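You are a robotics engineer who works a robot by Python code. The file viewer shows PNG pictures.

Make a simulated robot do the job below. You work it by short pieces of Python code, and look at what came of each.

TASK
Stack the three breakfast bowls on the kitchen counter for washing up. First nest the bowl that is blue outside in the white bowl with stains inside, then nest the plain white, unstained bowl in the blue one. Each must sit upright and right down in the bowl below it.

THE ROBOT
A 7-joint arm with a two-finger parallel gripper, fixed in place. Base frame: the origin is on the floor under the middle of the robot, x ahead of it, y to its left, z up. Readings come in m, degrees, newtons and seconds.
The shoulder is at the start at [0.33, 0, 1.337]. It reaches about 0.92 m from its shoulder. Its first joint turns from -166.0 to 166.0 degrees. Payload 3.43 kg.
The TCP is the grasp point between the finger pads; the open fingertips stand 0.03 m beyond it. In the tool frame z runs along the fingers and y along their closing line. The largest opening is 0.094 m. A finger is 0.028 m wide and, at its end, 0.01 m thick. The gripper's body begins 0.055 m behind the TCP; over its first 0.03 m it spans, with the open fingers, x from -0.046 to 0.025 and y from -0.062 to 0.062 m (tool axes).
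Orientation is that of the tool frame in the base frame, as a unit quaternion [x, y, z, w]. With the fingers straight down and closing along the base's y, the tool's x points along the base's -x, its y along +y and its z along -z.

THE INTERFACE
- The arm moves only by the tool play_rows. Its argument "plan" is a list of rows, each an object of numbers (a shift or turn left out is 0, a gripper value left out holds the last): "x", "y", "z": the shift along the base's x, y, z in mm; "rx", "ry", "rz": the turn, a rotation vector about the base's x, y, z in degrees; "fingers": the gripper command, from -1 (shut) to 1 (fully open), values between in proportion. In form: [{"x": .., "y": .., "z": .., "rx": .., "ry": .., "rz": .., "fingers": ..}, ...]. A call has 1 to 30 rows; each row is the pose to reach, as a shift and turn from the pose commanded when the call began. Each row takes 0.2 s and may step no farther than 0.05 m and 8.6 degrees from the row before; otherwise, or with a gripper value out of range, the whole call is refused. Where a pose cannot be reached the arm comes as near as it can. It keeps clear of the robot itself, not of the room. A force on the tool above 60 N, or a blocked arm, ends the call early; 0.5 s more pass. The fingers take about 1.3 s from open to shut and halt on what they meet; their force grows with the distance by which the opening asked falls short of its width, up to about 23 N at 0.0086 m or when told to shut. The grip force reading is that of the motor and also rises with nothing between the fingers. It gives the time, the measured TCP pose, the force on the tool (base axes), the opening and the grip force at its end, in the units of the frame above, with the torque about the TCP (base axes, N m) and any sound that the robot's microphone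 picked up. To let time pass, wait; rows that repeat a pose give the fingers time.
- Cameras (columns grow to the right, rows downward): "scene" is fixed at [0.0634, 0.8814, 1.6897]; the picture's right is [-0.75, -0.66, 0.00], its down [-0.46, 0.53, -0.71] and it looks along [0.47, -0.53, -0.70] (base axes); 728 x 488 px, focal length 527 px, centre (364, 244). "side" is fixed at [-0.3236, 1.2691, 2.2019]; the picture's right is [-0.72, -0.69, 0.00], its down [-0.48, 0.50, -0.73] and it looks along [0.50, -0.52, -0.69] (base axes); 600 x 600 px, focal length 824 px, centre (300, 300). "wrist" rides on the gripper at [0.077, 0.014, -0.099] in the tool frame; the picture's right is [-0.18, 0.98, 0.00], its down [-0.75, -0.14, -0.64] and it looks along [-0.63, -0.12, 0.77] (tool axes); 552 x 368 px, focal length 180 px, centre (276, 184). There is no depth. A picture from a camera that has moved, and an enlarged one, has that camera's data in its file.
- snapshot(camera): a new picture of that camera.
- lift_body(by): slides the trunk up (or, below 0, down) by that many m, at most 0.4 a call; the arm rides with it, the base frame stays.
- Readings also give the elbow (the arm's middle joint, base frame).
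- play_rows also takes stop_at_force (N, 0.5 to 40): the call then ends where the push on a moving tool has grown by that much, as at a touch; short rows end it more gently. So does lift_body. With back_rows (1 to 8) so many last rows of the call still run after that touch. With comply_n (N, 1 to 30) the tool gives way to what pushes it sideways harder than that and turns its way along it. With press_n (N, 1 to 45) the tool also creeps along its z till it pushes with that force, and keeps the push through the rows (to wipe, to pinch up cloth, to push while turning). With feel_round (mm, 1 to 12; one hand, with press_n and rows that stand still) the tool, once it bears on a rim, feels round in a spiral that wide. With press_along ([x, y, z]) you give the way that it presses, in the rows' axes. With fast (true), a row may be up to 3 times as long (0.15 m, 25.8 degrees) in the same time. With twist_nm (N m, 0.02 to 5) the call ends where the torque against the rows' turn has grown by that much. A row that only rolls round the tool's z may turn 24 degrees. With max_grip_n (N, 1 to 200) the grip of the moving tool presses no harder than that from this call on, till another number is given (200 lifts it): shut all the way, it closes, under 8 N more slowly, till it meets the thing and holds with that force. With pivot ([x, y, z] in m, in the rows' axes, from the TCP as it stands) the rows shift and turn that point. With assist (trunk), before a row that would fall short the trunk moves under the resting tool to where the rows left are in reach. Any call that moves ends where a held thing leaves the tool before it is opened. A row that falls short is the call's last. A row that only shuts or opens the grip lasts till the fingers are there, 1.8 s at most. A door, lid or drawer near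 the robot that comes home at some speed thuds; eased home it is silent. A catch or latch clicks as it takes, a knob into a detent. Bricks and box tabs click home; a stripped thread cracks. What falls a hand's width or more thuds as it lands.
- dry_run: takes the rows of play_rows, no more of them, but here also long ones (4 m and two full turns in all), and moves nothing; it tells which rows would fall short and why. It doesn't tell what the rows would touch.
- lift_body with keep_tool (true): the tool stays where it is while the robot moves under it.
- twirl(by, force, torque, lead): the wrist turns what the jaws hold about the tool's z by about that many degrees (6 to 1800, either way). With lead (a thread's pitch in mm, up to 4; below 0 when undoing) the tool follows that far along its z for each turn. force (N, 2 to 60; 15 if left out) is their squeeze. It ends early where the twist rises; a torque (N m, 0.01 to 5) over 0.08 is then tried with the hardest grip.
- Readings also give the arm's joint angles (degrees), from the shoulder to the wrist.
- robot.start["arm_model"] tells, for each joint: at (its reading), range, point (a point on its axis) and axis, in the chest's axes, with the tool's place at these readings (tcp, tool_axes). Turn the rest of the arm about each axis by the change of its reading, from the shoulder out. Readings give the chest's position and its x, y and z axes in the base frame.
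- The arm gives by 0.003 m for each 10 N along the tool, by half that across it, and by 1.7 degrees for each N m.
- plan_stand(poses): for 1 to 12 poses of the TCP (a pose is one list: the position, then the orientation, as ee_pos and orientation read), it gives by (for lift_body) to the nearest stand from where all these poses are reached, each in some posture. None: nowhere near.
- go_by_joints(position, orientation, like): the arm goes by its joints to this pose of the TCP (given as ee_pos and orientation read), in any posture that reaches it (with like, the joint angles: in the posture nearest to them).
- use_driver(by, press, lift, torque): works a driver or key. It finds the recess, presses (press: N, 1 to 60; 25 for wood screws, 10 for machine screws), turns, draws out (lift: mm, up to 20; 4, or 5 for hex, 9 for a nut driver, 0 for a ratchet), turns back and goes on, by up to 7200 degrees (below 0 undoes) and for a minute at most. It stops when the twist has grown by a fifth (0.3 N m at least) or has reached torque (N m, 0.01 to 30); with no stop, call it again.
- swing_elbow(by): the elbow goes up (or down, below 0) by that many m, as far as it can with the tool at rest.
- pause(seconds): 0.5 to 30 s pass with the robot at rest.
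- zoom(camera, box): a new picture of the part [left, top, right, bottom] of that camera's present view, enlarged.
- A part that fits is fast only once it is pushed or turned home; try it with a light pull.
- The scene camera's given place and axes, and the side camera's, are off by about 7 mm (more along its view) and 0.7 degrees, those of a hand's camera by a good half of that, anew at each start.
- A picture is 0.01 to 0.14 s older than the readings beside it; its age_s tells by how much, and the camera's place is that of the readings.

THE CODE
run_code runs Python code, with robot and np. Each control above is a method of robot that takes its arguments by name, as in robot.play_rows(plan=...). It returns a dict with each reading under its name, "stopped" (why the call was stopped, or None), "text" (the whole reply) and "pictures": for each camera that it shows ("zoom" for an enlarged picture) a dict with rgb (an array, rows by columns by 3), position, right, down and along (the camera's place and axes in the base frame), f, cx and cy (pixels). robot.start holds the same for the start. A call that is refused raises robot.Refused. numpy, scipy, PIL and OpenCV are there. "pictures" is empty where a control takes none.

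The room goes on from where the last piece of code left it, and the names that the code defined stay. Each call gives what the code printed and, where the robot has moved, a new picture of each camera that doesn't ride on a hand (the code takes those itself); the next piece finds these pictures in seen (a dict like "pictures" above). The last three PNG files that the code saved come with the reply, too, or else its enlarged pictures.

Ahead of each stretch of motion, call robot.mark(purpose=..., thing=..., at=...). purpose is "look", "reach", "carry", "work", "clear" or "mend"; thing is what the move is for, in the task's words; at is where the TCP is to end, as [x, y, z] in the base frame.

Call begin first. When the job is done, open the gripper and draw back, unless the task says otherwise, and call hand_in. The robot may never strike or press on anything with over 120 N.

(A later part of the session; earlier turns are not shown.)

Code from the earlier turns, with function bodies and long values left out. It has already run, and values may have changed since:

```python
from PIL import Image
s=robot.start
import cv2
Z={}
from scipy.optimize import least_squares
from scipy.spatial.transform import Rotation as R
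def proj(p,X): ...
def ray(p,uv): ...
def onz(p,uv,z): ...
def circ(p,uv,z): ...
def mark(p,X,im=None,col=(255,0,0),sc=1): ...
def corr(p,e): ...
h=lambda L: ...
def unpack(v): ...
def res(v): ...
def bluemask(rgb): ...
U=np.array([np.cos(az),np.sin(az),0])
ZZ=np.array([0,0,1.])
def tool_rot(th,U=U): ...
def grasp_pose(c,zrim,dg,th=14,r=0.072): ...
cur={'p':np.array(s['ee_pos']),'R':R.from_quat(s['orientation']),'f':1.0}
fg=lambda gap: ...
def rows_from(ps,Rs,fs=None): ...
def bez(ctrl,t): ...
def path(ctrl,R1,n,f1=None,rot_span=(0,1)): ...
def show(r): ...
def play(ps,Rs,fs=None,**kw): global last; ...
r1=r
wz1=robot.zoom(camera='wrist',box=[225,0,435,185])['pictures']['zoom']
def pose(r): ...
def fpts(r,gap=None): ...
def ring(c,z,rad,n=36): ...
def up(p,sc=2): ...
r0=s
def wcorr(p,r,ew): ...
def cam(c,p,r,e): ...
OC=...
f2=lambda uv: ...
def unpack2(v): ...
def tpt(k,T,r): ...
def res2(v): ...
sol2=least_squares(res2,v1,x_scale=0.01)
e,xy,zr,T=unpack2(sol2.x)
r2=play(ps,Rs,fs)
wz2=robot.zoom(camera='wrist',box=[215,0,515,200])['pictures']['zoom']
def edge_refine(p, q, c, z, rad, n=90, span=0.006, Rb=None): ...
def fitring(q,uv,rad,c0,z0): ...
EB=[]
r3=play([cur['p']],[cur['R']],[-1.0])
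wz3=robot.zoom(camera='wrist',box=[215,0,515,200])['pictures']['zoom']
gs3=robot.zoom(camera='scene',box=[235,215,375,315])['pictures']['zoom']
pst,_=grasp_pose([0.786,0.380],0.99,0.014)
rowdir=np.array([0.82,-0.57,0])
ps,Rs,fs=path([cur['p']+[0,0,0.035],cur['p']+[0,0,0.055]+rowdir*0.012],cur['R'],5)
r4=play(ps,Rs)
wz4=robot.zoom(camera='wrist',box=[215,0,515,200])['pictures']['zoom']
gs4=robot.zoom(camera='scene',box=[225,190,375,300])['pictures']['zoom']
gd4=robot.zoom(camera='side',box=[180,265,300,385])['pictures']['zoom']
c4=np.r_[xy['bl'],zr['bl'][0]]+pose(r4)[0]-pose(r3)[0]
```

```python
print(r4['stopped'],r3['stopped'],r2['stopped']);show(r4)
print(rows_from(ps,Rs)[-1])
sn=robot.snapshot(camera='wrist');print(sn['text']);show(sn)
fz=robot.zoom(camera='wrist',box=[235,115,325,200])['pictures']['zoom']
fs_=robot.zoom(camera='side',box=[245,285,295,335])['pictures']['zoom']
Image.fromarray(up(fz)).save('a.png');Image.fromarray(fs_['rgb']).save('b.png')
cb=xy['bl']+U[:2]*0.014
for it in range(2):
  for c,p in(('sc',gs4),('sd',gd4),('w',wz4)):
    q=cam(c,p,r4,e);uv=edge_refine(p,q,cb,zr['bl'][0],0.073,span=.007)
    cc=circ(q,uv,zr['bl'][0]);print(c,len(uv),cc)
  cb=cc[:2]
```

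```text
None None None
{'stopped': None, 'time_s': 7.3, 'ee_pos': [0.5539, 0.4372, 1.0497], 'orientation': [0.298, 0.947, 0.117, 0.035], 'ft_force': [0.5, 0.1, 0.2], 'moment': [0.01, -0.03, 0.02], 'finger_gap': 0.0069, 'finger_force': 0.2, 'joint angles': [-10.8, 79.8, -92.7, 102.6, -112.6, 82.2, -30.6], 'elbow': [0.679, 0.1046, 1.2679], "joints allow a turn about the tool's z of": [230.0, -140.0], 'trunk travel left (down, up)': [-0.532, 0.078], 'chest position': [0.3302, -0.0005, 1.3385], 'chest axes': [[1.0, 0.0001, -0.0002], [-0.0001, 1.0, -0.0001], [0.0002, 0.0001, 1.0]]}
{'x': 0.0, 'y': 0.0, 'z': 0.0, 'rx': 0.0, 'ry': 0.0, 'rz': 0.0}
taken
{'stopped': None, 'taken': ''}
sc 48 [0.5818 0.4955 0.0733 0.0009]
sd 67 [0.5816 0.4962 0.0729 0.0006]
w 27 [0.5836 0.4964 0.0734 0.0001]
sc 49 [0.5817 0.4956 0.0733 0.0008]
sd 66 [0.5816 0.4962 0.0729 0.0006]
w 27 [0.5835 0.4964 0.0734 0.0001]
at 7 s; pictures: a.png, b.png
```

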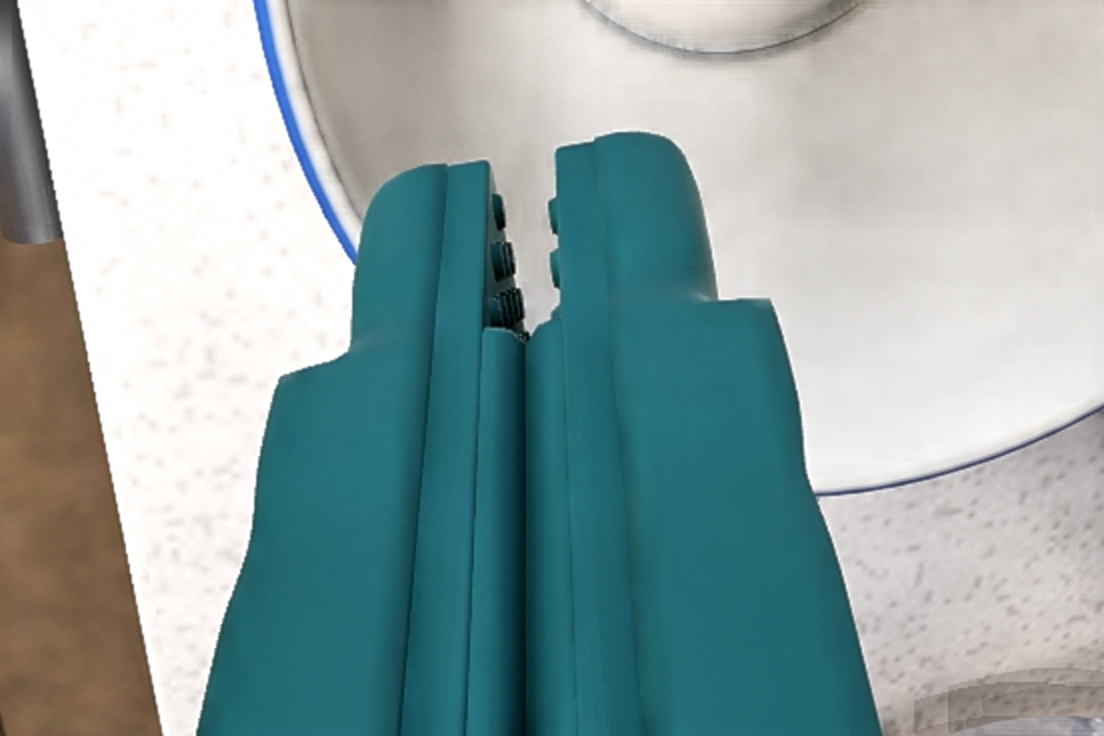

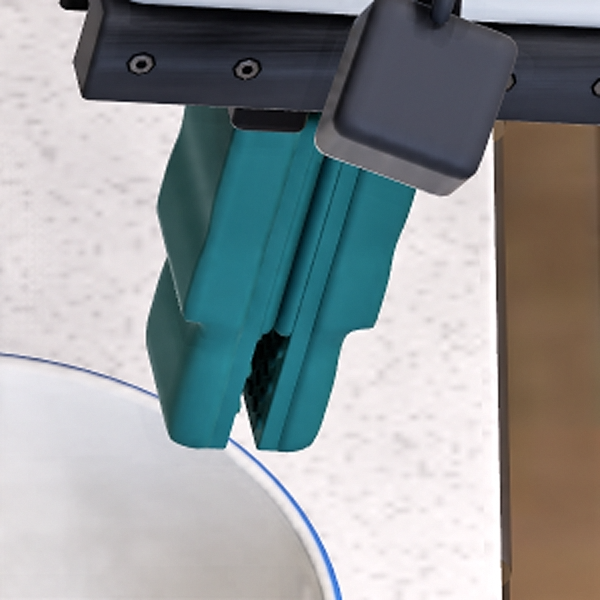

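```python
r5=robot.pause(seconds=0.5);print(r5['text'])
fz2=robot.zoom(camera='wrist',box=[235,115,325,200])['pictures']['zoom']
q=cam('w',fz2,r5,e);t,Rr=pose(r5)
# finger features on the plane x=+0.014 of the tool
for nm,uv in dict(tipL=(487,161),tipR=(556,147),ridgeL=(485,330),ridgeR=(560,318),stepL=(279,378),stepR=(770,300),outL=(352,340),outR=(717,298)).items():
    o=Rr.inv().apply(q['position']-t);d=Rr.inv().apply(ray(q,h(uv))[0]);print(nm,o+d*(0.014-o[0])/d[0])
Image.fromarray(np.vstack([up(fz2),cv2.resize(wz3['rgb'][200:330,40:235],(1104,736),interpolation=cv2.INTER_CUBIC)])).save('a.png')
```

```text
time_s: 7.9
ee_pos: [0.5541, 0.4374, 1.0495]
orientation: [0.298, 0.947, 0.118, 0.037]
ft_force: [-0.3, 0.1, 0.1]
mean force: [-0.49, -0.22, 0.17]
moment: [-0.01, 0.0, 0.02]
finger_gap: 0.0
finger_force: 17.9
joint angles: [-10.8, 79.8, -92.7, 102.6, -112.6, 82.2, -30.6]
elbow: [0.679, 0.1046, 1.2679]
trunk travel left (down, up): [-0.532, 0.078]
chest position: [0.3303, -0.0005, 1.3385]
chest axes: [[1.0, 0.0, -0.0002], [0.0, 1.0, -0.0001], [0.0002, 0.0001, 1.0]]
tipL [ 0.014  -0.0029  0.0289]
tipR [0.014  0.0027 0.0294]
ridgeL [ 0.014  -0.0026  0.0019]
ridgeR [0.014  0.0025 0.002 ]
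stepL [ 0.014  -0.0167 -0.0001]
stepR [0.014  0.0163 0.    ]
outL [ 0.014  -0.0119  0.0035]
outR [0.014  0.013  0.0013]
at 8 s; pictures: scene, side, a.png
```

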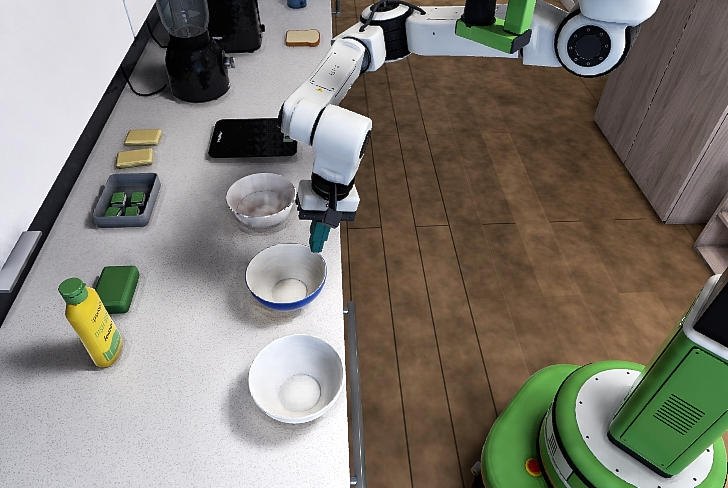

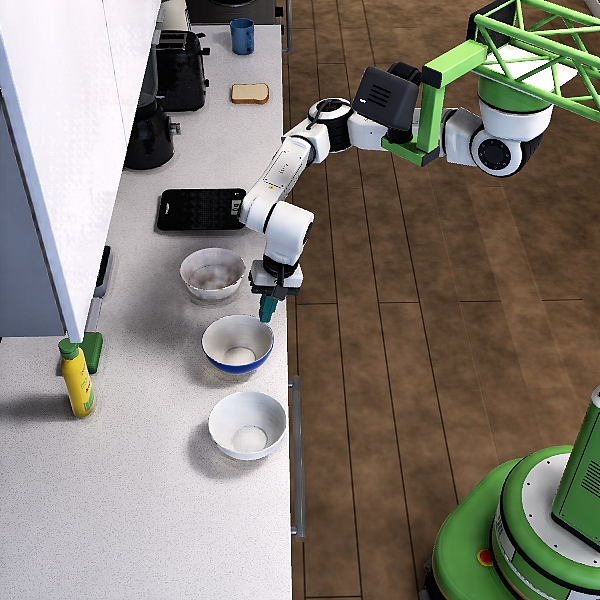

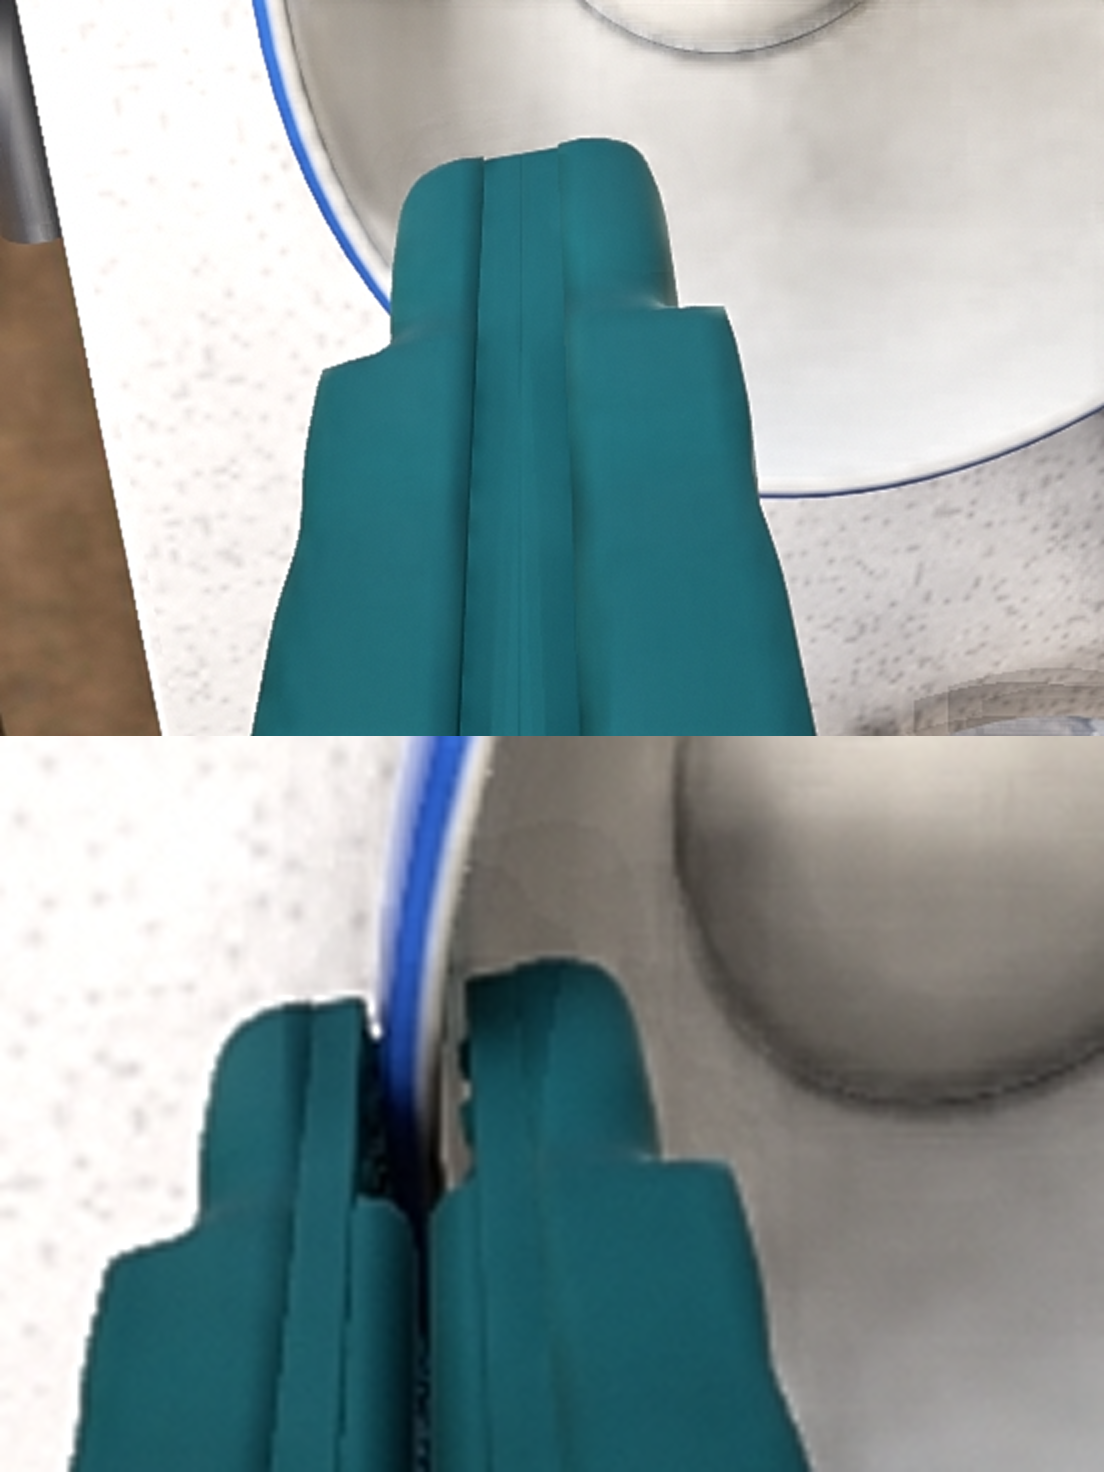

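```python
def warp(q,img,c,z,half=0.03,n=120):
    g=np.linspace(-half,half,n);X,Y=np.meshgrid(c[0]+g,c[1]+g)
    uv=proj(q,np.c_[X.ravel(),Y.ravel(),np.full(X.size,z)])-0.5
    gray=cv2.cvtColor(img,cv2.COLOR_RGB2GRAY).astype(np.float32)
    o=cv2.remap(gray,uv[:,0].reshape(n,n).astype(np.float32),uv[:,1].reshape(n,n).astype(np.float32),cv2.INTER_LINEAR,borderMode=cv2.BORDER_REPLICATE)
    return cv2.GaussianBlur(o,(0,0),1.5)-cv2.GaussianBlur(o,(0,0),6)
wA=robot.zoom(camera='wrist',box=[390,60,480,150])['pictures']['zoom']
qA=cam('w',wA,r5,e)
cc=onz(qA,[(276,184)],0.91)[0];print(cc)
for c,cn in(('sc','scene'),('sd','side')):
    u=proj(cam(c,s['pictures'][cn],r5,e),cc)[0]
    pB=robot.zoom(camera=cn,box=[int(u[0]-40),int(u[1]-40),int(u[0]+40),int(u[1]+40)])['pictures']['zoom']
    qB=cam(c,pB,r5,e);out=[]
    for z in np.arange(0.885,0.935,0.0025):
        A=warp(qA,wA['rgb'],cc,z,0.025,100);Bm=warp(qB,pB['rgb'],cc,z,0.031,124)
        m=cv2.matchTemplate(Bm,A,cv2.TM_CCOEFF_NORMED);_,mx,_,lc=cv2.minMaxLoc(m)
        out.append((round(z,4),round(mx,2),(lc[0]-12)*.5,(lc[1]-12)*.5))
    print(c,[tuple(float(a) for a in o) for o in out if o[1]>0.25])
```

```text
[0.7633 0.6311 0.91  ]
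sc [(0.905, 0.58, -4.5, -6.0), (0.9075, 0.9, -4.0, -4.5), (0.91, 0.91, -3.5, -2.0), (0.9125, 0.93, -2.5, 0.5), (0.915, 0.92, -2.0, 3.0), (0.9175, 0.9, -1.0, 6.0)]
sd [(0.905, 0.34, -4.5, -6.0), (0.9075, 0.87, -3.5, -4.5), (0.91, 0.9, -3.0, -1.5), (0.9125, 0.91, -2.0, 1.5), (0.915, 0.9, -1.0, 4.5), (0.9175, 0.45, -0.5, 6.0)]
at 8 s; pictures: 045_zoom.png, 046_zoom.png, 047_zoom.png
```

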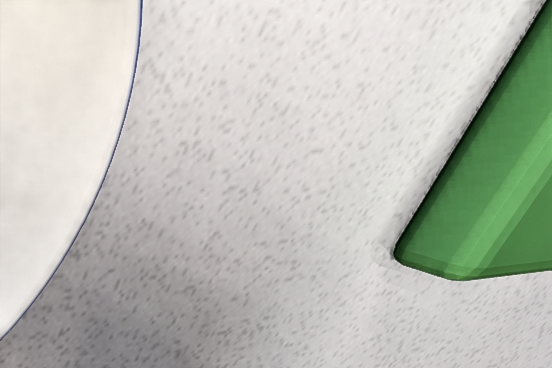

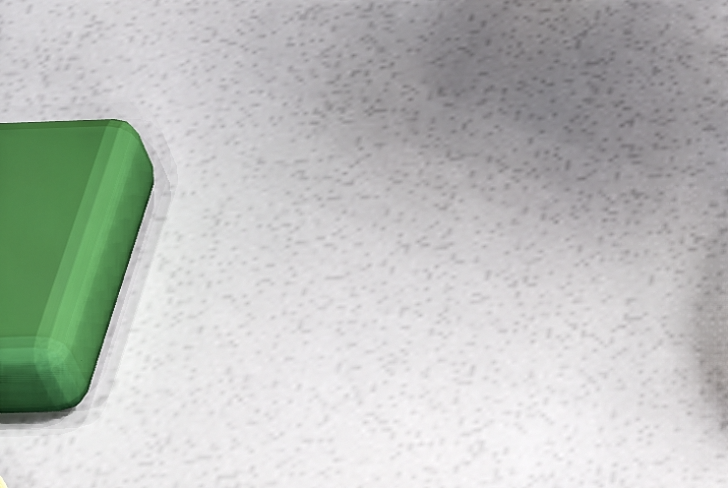

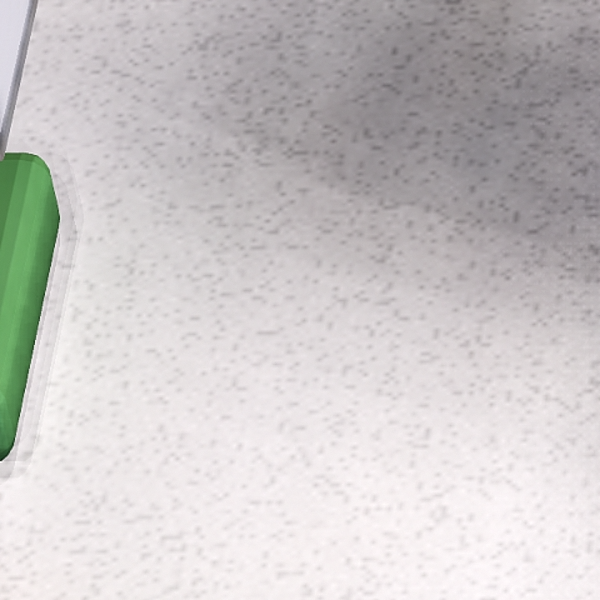

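```python
zc=0.9125
pS=robot.zoom(camera='scene',box=[200,160,320,242])['pictures']['zoom']
pD=robot.zoom(camera='side',box=[160,225,262,327])['pictures']['zoom']
qS,qD=cam('sc',pS,r5,e),cam('sd',pD,r5,e)
def subpix(m):
    _,mx,_,(i,j)=cv2.minMaxLoc(m)
    if not(0<i<m.shape[1]-1 and 0<j<m.shape[0]-1): return None,mx
    dx=(m[j,i-1]-m[j,i+1])/(2*(m[j,i-1]-2*m[j,i]+m[j,i+1]));dy=(m[j-1,i]-m[j+1,i])/(2*(m[j-1,i]-2*m[j,i]+m[j+1,i]))
    return np.array([i+dx,j+dy]),mx
def match(qa,ia,qb,ib,c,z,half=0.012,mg=0.006,res=0.00033):
    n=int(half/res);m=int(mg/res)
    A=warp(qa,ia,c,z,n*res,2*n+1);Bm=warp(qb,ib,c,z,(n+m)*res,2*(n+m)+1)
    o,mx=subpix(cv2.matchTemplate(Bm,A,cv2.TM_CCOEFF_NORMED))
    return (None if o is None else (o-m)*res),mx
data=[]
for uv in[(70,60),(200,50),(330,35),(520,35),(560,120),(60,150),(50,420),(150,460),(480,450),(560,350),(300,460),(560,250),(640,200)]:
    c_=onz(qS,[uv],zc)[0];o,mx=match(qS,pS['rgb'],qD,pD['rgb'],c_,zc)
    print(uv,c_,None if o is None else o*1000,round(mx,2))
    if o is not None and mx>.75:data.append(np.r_[c_[:2],o])
data=np.array(data)
Image.fromarray(up(pS)).save('a.png');Image.fromarray(up(pD)).save('b.png')
wf=robot.zoom(camera='wrist',box=[290,160,410,240])['pictures']['zoom'];Image.fromarray(up(wf)).save('c.png')
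```

```text
(70, 60) [1.007  0.3594 0.9125] [2.3675 0.3916] 0.63
(200, 50) [0.9732 0.3197 0.9125] [2.2628 0.2456] 0.93
(330, 35) [0.9417 0.2775 0.9125] [2.2161 0.0878] 0.87
(520, 35) [0.8839 0.2249 0.9125] [ 2.057  -0.1553] 0.91
(560, 120) [0.831  0.2521 0.9125] [-5.5722  1.2586] 0.77
(60, 150) [0.9632 0.3975 0.9125] [2.0258 0.4043] 0.38
(50, 420) [0.8415 0.4938 0.9125] [1.2017 0.568 ] 0.81
(150, 460) [0.7985 0.4825 0.9125] [1.0413 0.5059] 0.88
(480, 450) [0.7151 0.4004 0.9125] [0.8929 0.2207] 0.92
(560, 350) [0.7323 0.3451 0.9125] None 0.77
(300, 460) [0.7589 0.4468 0.9125] [0.9564 0.3446] 0.94
(560, 250) [0.7733 0.3064 0.9125] None 0.37
(640, 200) [0.7719 0.2652 0.9125] None 0.73
at 8 s; pictures: a.png, b.png, c.png
```

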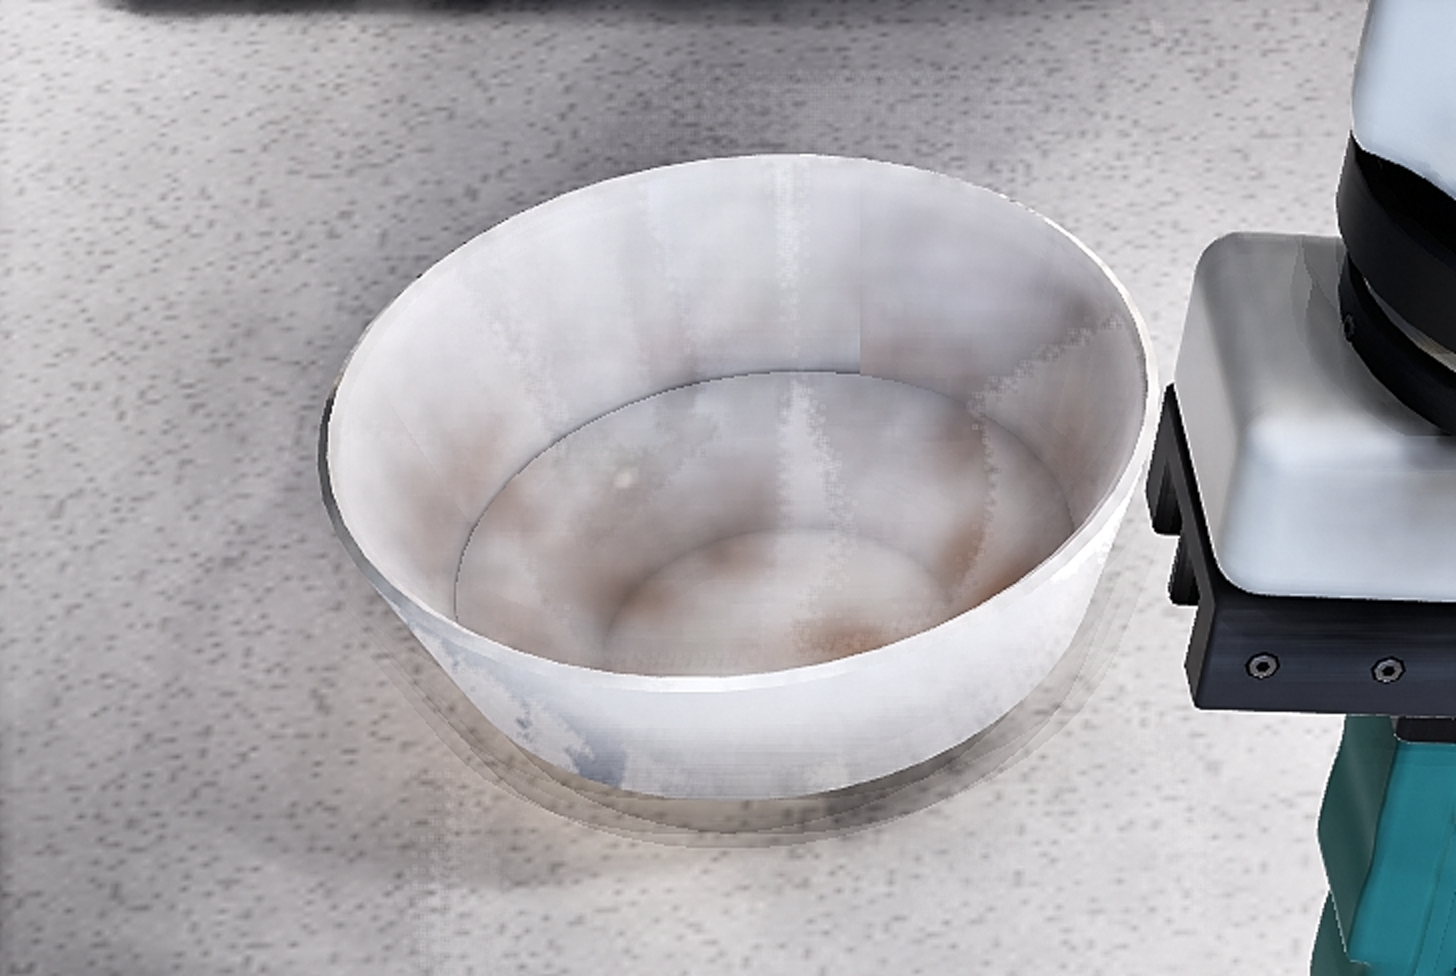

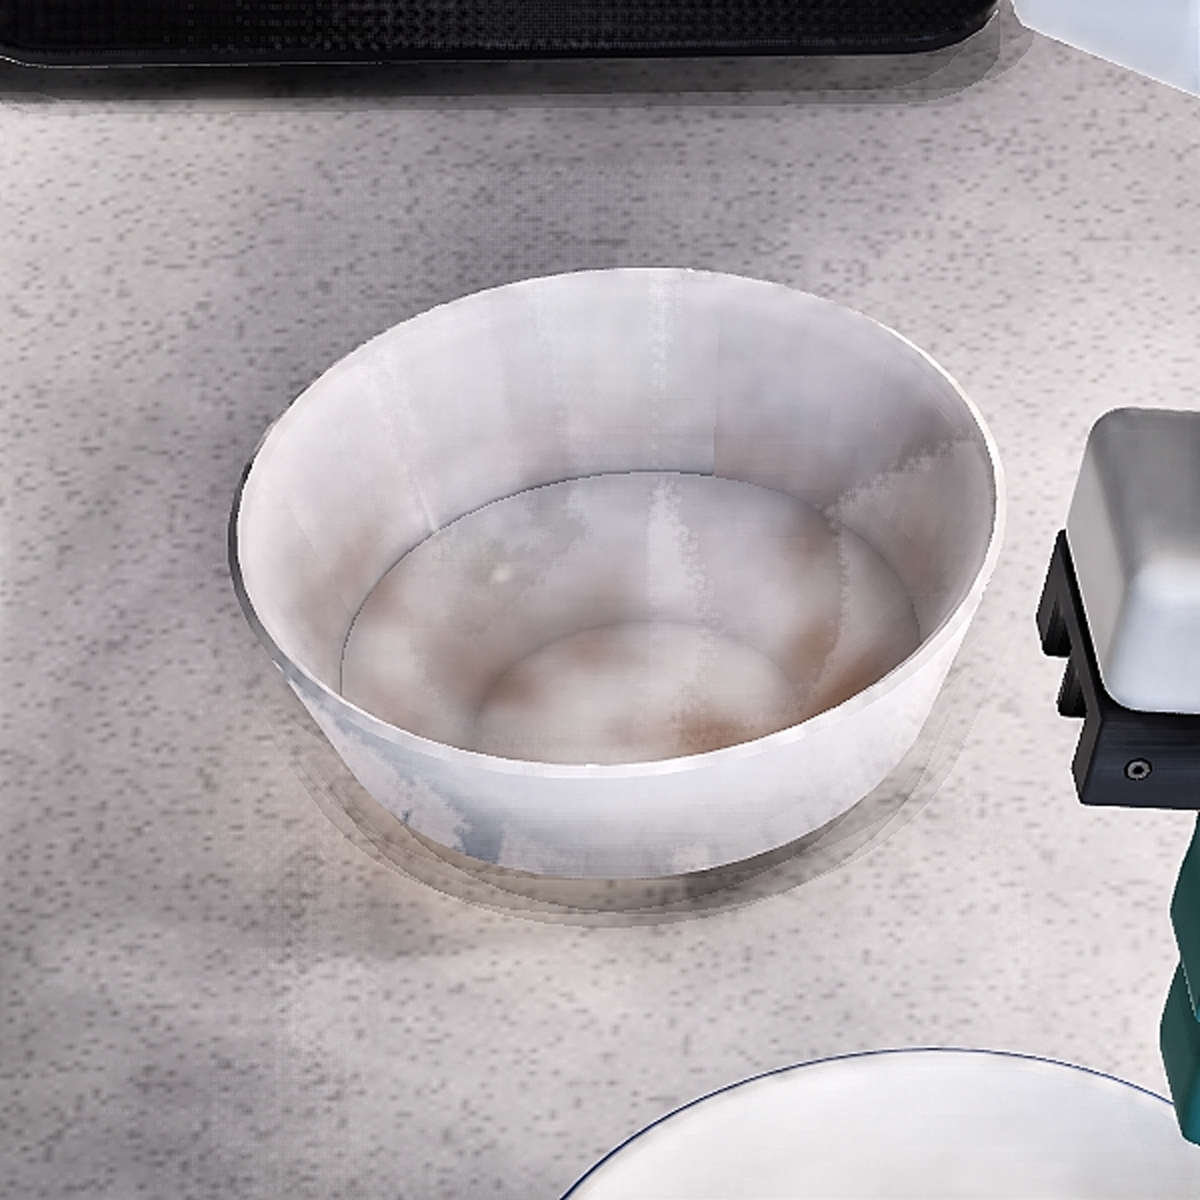

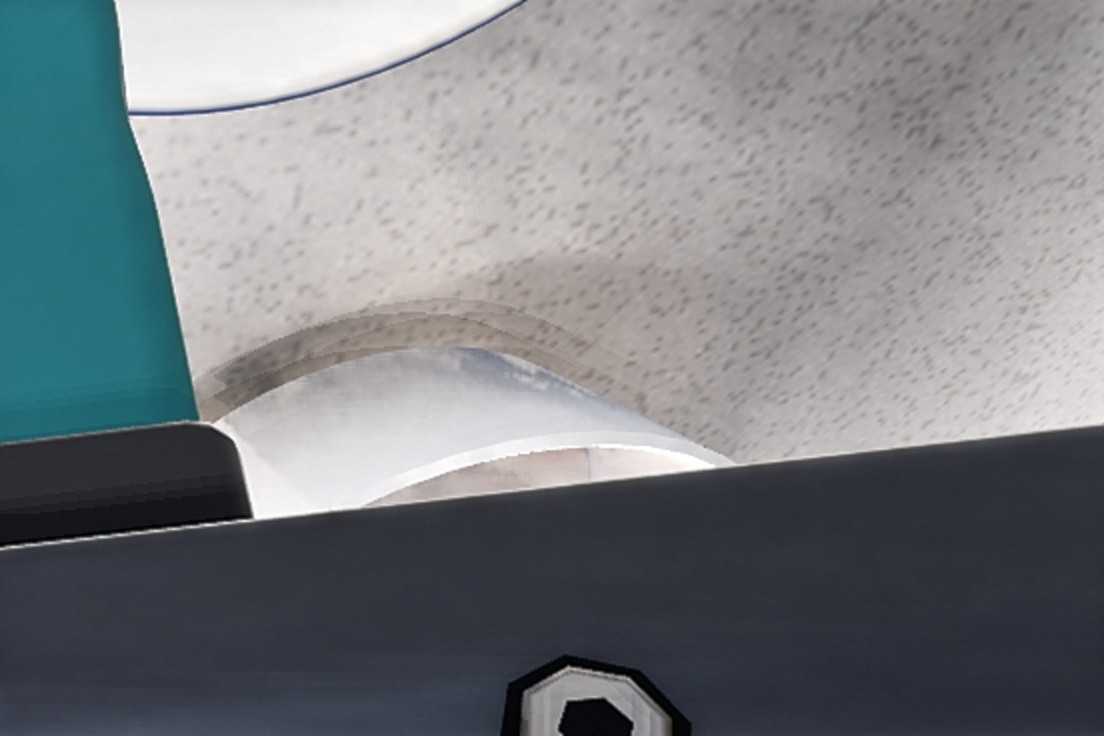

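```python
TM=[] # counter-plane matches: (camA,picA,rA,uvA,camB,picB,rB,uvB)
def addmatch(ca,pa,ra,cb_,pb,rb,uvs,thr=.8,**kw):
    qa,qb=cam(ca,pa,ra,e),cam(cb_,pb,rb,e);n=0
    for uv in uvs:
        c_=onz(qa,[uv],zc)[0];ub=proj(qb,c_)[0]
        H,W=pb['rgb'].shape[:2]
        if not(30<ub[0]<W-30 and 30<ub[1]<H-30): continue
        o,mx=match(qa,pa['rgb'],qb,pb['rgb'],c_,zc,**kw)
        if o is not None and mx>thr and np.abs(o).max()<.0045:
            TM.append((ca,pa,ra,np.array(uv,float),cb_,pb,rb,proj(qb,c_+np.r_[o,0])[0]));n+=1
    print(ca,cb_,n)
addmatch('sc',pS,r5,'sd',pD,r5,[(200,50),(330,35),(520,35),(50,420),(150,460),(480,450),(300,460),(90,300),(100,200)])
addmatch('w',wf,r5,'sc',pS,r5,[(130,110),(200,90),(300,80),(380,60),(420,140),(480,100),(500,180)],thr=.7)
pS2=robot.zoom(camera='scene',box=[135,230,255,312])['pictures']['zoom'];pD2=robot.zoom(camera='side',box=[100,290,202,392])['pictures']['zoom']
G=[(x,y) for x in(180,260,340) for y in(60,180,300)]
addmatch('w',wA,r5,'sc',pS2,r5,G,thr=.7)
addmatch('sc',pS2,r5,'sd',pD2,r5,[(x,y) for x in(150,350,520) for y in(80,240,400)])
pS3=robot.zoom(camera='scene',box=[150,380,290,480])['pictures']['zoom'];pD3=robot.zoom(camera='side',box=[130,410,250,530])['pictures']['zoom']
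addmatch('sc',pS3,r5,'sd',pD3,r5,[(x,y) for x in(100,250,400) for y in(80,240,400)])
wB=robot.zoom(camera='wrist',box=[400,0,520,80])['pictures']['zoom']
addmatch('w',wB,r5,'sc',robot.zoom(camera='scene',box=[120,290,260,390])['pictures']['zoom'],r5,[(x,y) for x in(100,220,340) for y in(60,160,260)],thr=.7)
OC2=[o for o in OC if o[3] not in('st',)]
OC2+=[('sc',pS,r5,'st',h([(319,450),(333,380),(372,320),(440,260),(530,210),(640,172),(790,153),(900,165),(1000,195),(1090,250),(1145,320),(1160,400),(1140,480),(1085,555),(1000,615),(890,665),(730,691),(600,684),(480,650),(390,598),(335,525)])),
('sd',pD,r5,'st',h([(228,545),(243,470),(290,400),(370,340),(480,292),(640,266),(760,277),(860,312),(940,365),(990,430),(1005,495),(985,580),(930,655),(850,712),(740,757),(600,777),(470,766),(360,730),(280,672),(240,605)])),
('w',wf,r5,'st',h([(360,507),(420,472),(500,445),(580,432),(650,432),(700,445),(730,462)]))]
def res3(v):
    global OC
    e,xy,zr,T=unpack2(v[:-1]);o=list(res2(v[:-1]))
    for ca,pa,ra,ua,cb_,pb,rb,ub in TM:
        d=onz(cam(ca,pa,ra,e),ua,v[-1])[0]-onz(cam(cb_,pb,rb,e),ub,v[-1])[0]
        o+=list(d[:2]/(0.0002 if ca!='w' else 0.001))
    return np.array(o)
OC=OC2
sol3=least_squares(res3,np.r_[sol2.x,zc],x_scale=0.01,loss='soft_l1',f_scale=2)
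e,xy,zr,T=unpack2(sol3.x[:-1]);zc=sol3.x[-1];print(e,xy,zr,T,zc,np.std(sol3.fun),sep='\n')
```

```text
sc sd 8
w sc 1
w sc 9
sc sd 9
sc sd 9
w sc 9
{'sc': array([-0.0051,  0.0061,  0.0135,  0.0007,  0.0169,  0.0031]), 'sd': array([ 0.0047, -0.0021,  0.001 , -0.0034,  0.0003, -0.0066]), 'w': array([-0.0119, -0.0044,  0.008 ,  0.0055,  0.003 , -0.006 ])}
{'st': array([0.7889, 0.3782]), 'bl': array([0.588 , 0.5052]), 'wh': array([0.4147, 0.6278])}
{'st': array([0.9736, 0.0745]), 'bl': array([0.9783, 0.0745]), 'wh': array([0.9772, 0.0749]), 'stm': array([0.936 , 0.0561]), 'stb': array([0.9174, 0.0321]), 'blb': array([0.9199, 0.0343]), 'whb': array([0.9193, 0.0344])}
[ 0.0234 -0.0643  0.0394  0.0215  0.0135 -0.0138  0.0008  0.0295]
0.910881478693053
0.6743412113901707
at 8 s; pictures: 054_zoom.png, 055_zoom.png, 056_zoom.png
```

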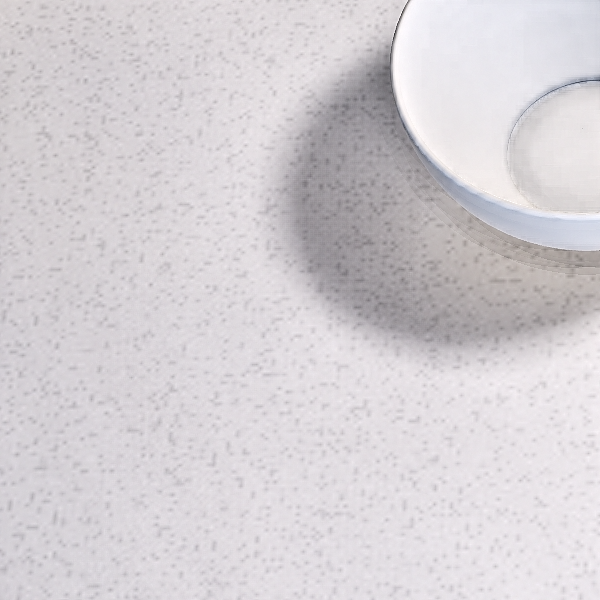

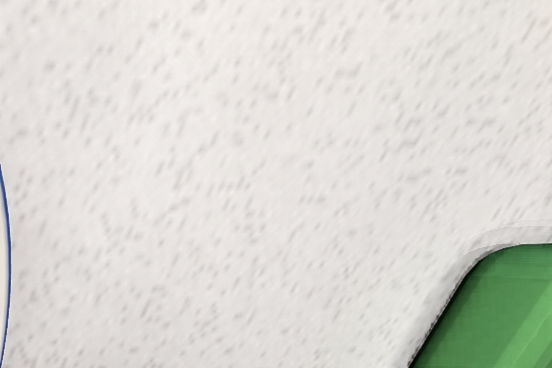

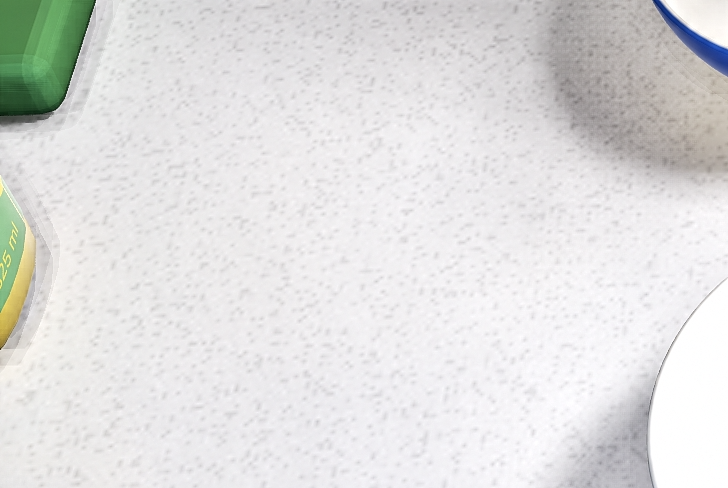

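```python
cb=np.array([0.5825,0.4958]);cs=[]
for c,p in(('sc',gs4),('sd',gd4),('w',wz4)):
    q=cam(c,p,r4,e);uv=edge_refine(p,q,cb,zr['bl'][0],0.073,span=.004)
    for _ in range(3):
        cc=circ(q,uv,zr['bl'][0]);d=np.abs(np.linalg.norm(onz(q,uv,zr['bl'][0])[:,:2]-cc[:2],axis=1)-cc[2]);uv=uv[d<max(2*cc[3],.0002)]
    cc=circ(q,uv,zr['bl'][0]);print(c,len(uv),cc);cs.append(cc[:2])
cb=np.mean(cs,0)
pg,Rg=grasp_pose(cb,zr['bl'][0],0.022,th=22,r=0.0728);print(cb,pg)
robot.mark(purpose='mend',thing='bowl that is blue outside',at=[float(a) for a in pg])
pre=pg-Rg.apply([0,0,0.036])
ps,Rs,_=path([pre-Rg.apply([0,0,0.012]),pre],Rg,5)
r6=play(ps,Rs,[fg(0.034)]*5)
if r6['finger_gap']>0.028 and r6['stopped'] is None:
    ps,Rs,_=path([pg],Rg,4)
    r7=play(ps+[pg],Rs+[Rg],[fg(0.034)]*4+[-1.0])
    wz7=robot.zoom(camera='wrist',box=[215,0,515,200])['pictures']['zoom']
    gs7=robot.zoom(camera='scene',box=[235,215,375,315])['pictures']['zoom']
    for nm,c,g in(('a.png','w',wz7),('b.png','sc',gs7)):
        q=cam(c,g,r7,e);im=mark(q,ring(cb,*zr['bl']),up(g),(0,200,0),2)
        Image.fromarray(im).save(nm)
```

```text
sc 46 [0.5829 0.4948 0.0731 0.0001]
sd 65 [0.5829 0.4946 0.0731 0.0001]
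w 25 [0.5839 0.4954 0.0732 0.0001]
[0.5833 0.4949] [0.5398 0.4328 0.9857]
time_s: 9.1
ee_pos: [0.5328, 0.422, 1.0191]
orientation: [0.295, 0.936, 0.185, 0.056]
ft_force: [-0.1, 0.6, 0.6]
moment: [-0.01, 0.0, 0.01]
finger_gap: 0.0337
finger_force: 0.1
joint angles: [-8.7, 77.3, -97.3, 111.9, -125.0, 79.3, -21.2]
elbow: [0.682, 0.0911, 1.2531]
joints allow a turn about the tool's z of: [240.0, -180.0]
trunk travel left (down, up): [-0.532, 0.078]
chest position: [0.3302, -0.0004, 1.3385]
chest axes: [[1.0, 0.0, -0.0002], [0.0, 1.0, -0.0001], [0.0002, 0.0001, 1.0]]
time_s: 11.2
ee_pos: [0.5414, 0.433, 0.9844]
orientation: [0.294, 0.937, 0.183, 0.056]
ft_force: [1.1, 1.3, 0.2]
moment: [-0.05, 0.03, -0.07]
finger_gap: 0.0046
finger_force: 23.0
joint angles: [-9.6, 74.9, -99.8, 107.1, -127.5, 75.9, -23.0]
elbow: [0.6755, 0.0969, 1.2332]
joints allow a turn about the tool's z of: [240.0, -180.0]
trunk travel left (down, up): [-0.532, 0.078]
chest position: [0.3303, -0.0004, 1.3385]
chest axes: [[1.0, 0.0, -0.0002], [0.0, 1.0, -0.0001], [0.0002, 0.0001, 1.0]]
at 11 s; pictures: scene, side, a.png, b.png
```

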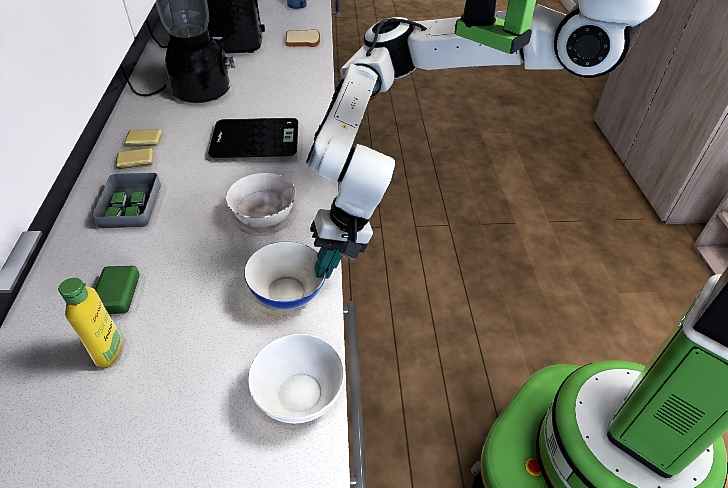

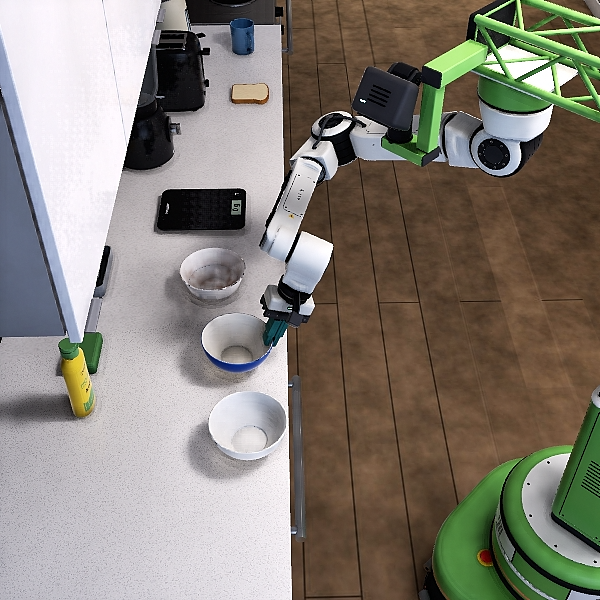

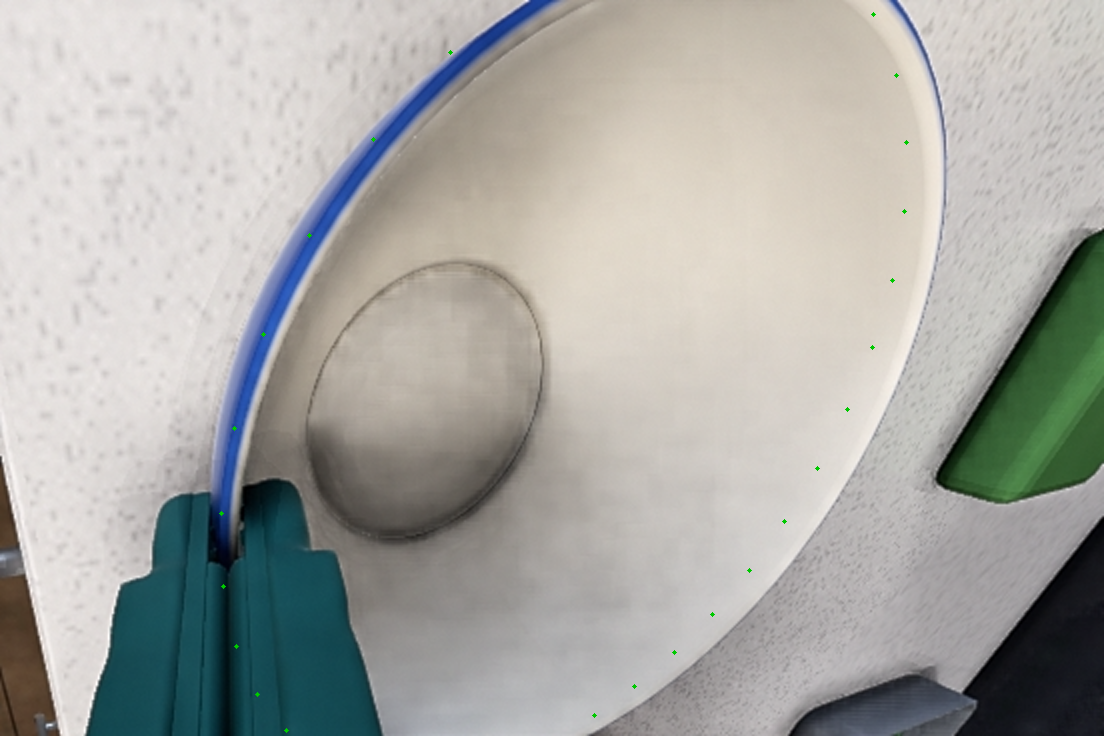

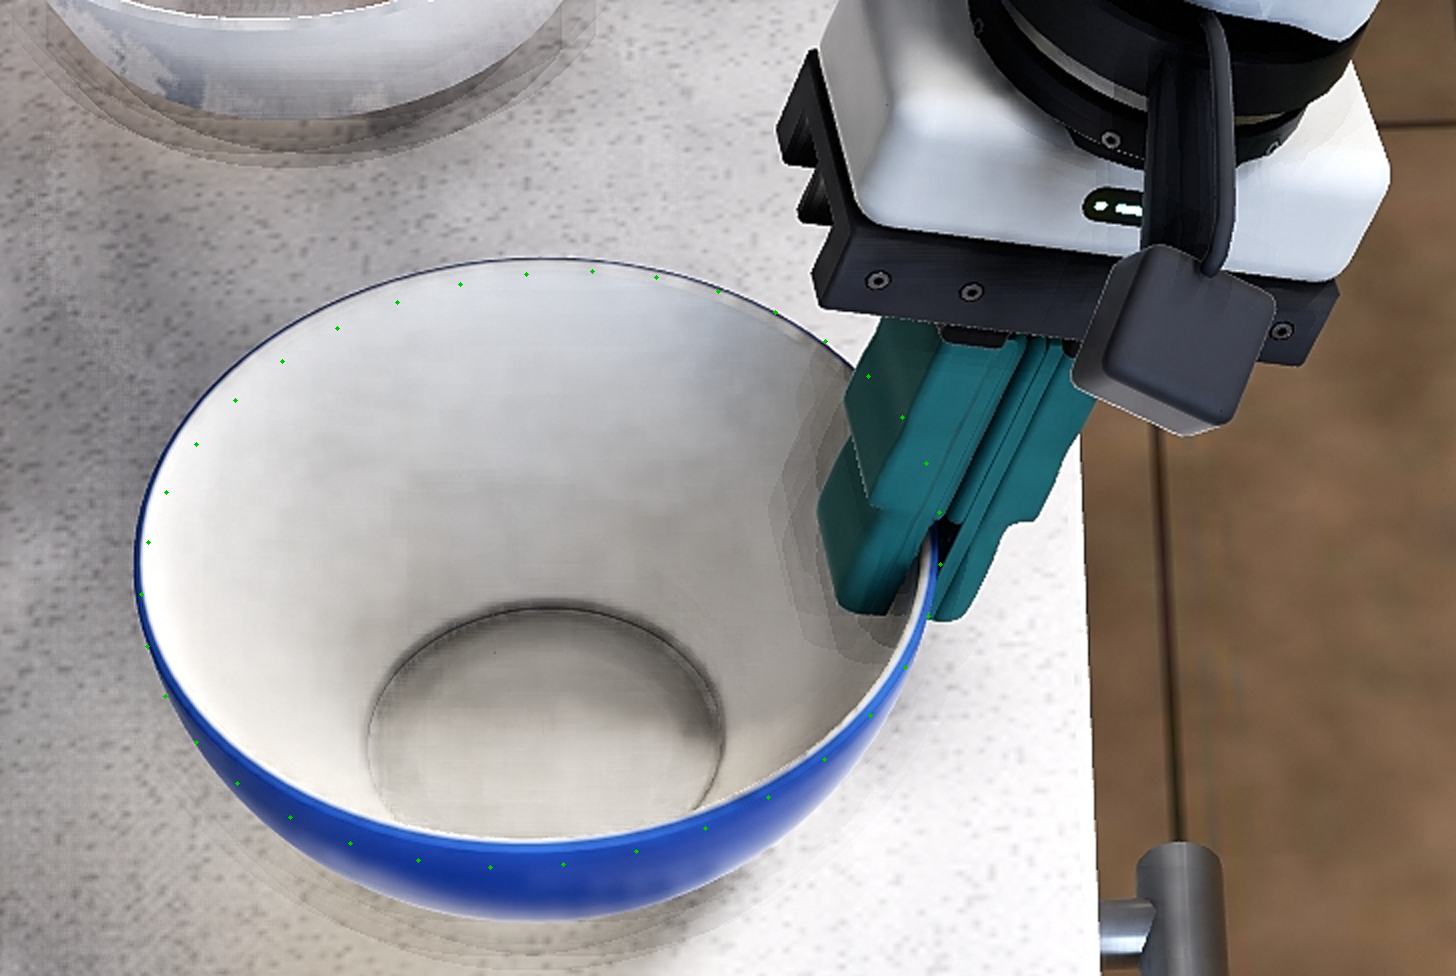

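```python
robot.mark(purpose='carry',thing='bowl that is blue outside',at=[float(a) for a in grasp_pose(xy['st'],0.995,0.022,th=19)[0]])
ps,Rs,_=path([cur['p']+[0,0,0.022]],cur['R'],4)
r8=play(ps,Rs,[-1.0]*4)
def fit_rim(views,c0,R0=None,rad=0.073,edge=None,iters=4):
    # views: (cam,pic,reading); returns centre and tilt of the rim circle
    v=np.r_[c0,0,0] if R0 is None else np.r_[c0,R0.as_rotvec()[:2]]
    for it in range(iters):
        Rb=R.from_rotvec([v[3],v[4],0]);obs=[]
        for c,p,r in views:
            q=cam(c,p,r,e);uv=(edge or edge_refine)(p,q,v[:2],v[2],rad,span=(.009,.005,.003,.003)[min(it,3)],Rb=Rb)
            if len(uv): obs.append((q,uv))
        def f(v):
            n=R.from_rotvec([v[3],v[4],0]).apply(ZZ);o=[]
            for q,uv in obs:
                d=ray(q,uv);X=q['position']+d*(((v[:3]-q['position'])@n)/(d@n))[:,None]
                o+=list(np.linalg.norm(X-v[:3],axis=1)-rad)
            return np.array(o)
        so=least_squares(f,v,loss='cauchy',f_scale=.0005,x_scale=.01);v=so.x
    n=R.from_rotvec([v[3],v[4],0]).apply(ZZ)
    print('centre',v[:3],'far side up %.1f deg, row-side tilt %.1f deg'%(np.degrees(np.arcsin(n@U)),np.degrees(np.arcsin(n@rowdir))),'n',[len(u) for _,u in obs],'med res mm %.2f'%(1000*np.median(np.abs(so.fun))))
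    return v[:3],R.from_rotvec([v[3],v[4],0])
def zoom_at(cn,X,r,halfm=0.11):
    c={'scene':'sc','side':'sd'}[cn];q=cam(c,s['pictures'][cn],r,e);u=proj(q,X)[0];k=halfm*q['f']/((X-q['position'])@q['along'])
    return robot.zoom(camera=cn,box=[int(u[0]-k),int(u[1]-k*.85),int(u[0]+k),int(u[1]+k*.85)])['pictures']['zoom']
def views(r,X):
    return [('w',robot.zoom(camera='wrist',box=[215,0,515,215])['pictures']['zoom'],r),('sc',zoom_at('scene',X,r),r),('sd',zoom_at('side',X,r),r)]
def draw(V,c,Rb,rad=.073,extra=None):
    for nm,(cn,p,r) in zip(('a.png','b.png','c.png'),V):
        q=cam(cn,p,r,e);im=mark(q,c+Rb.apply(ring([0,0],0,rad)),up(p),(0,200,0),2)
        if extra is not None: im=mark(q,extra,im,(255,0,0),2)
        Image.fromarray(im).save(nm)
c0=np.r_[cb,zr['bl'][0]+0.022+0.003];V8=views(r8,c0)
c8,Rb8=fit_rim(V8,c0,R.from_rotvec(rowdir*np.radians(2.5)));draw(V8[:2],c8,Rb8)
```

```text
time_s: 12.5
ee_pos: [0.5399, 0.4328, 1.0076]
orientation: [0.294, 0.936, 0.184, 0.057]
ft_force: [0.5, -0.4, -2.5]
moment: [-0.21, 0.1, 0.01]
finger_gap: 0.0046
finger_force: 23.0
joint angles: [-9.7, 76.8, -98.0, 108.6, -125.5, 77.6, -22.7]
elbow: [0.6768, 0.0965, 1.2467]
joints allow a turn about the tool's z of: [240.0, -180.0]
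trunk travel left (down, up): [-0.532, 0.078]
chest position: [0.3303, -0.0004, 1.3385]
chest axes: [[1.0, 0.0, -0.0002], [0.0, 1.0, -0.0002], [0.0002, 0.0002, 1.0]]
centre [0.584  0.4946 1.0029] far side up 4.1 deg, row-side tilt -0.8 deg n [19, 54, 57] med res mm 0.09
at 12 s; pictures: scene, side, a.png, b.png
```

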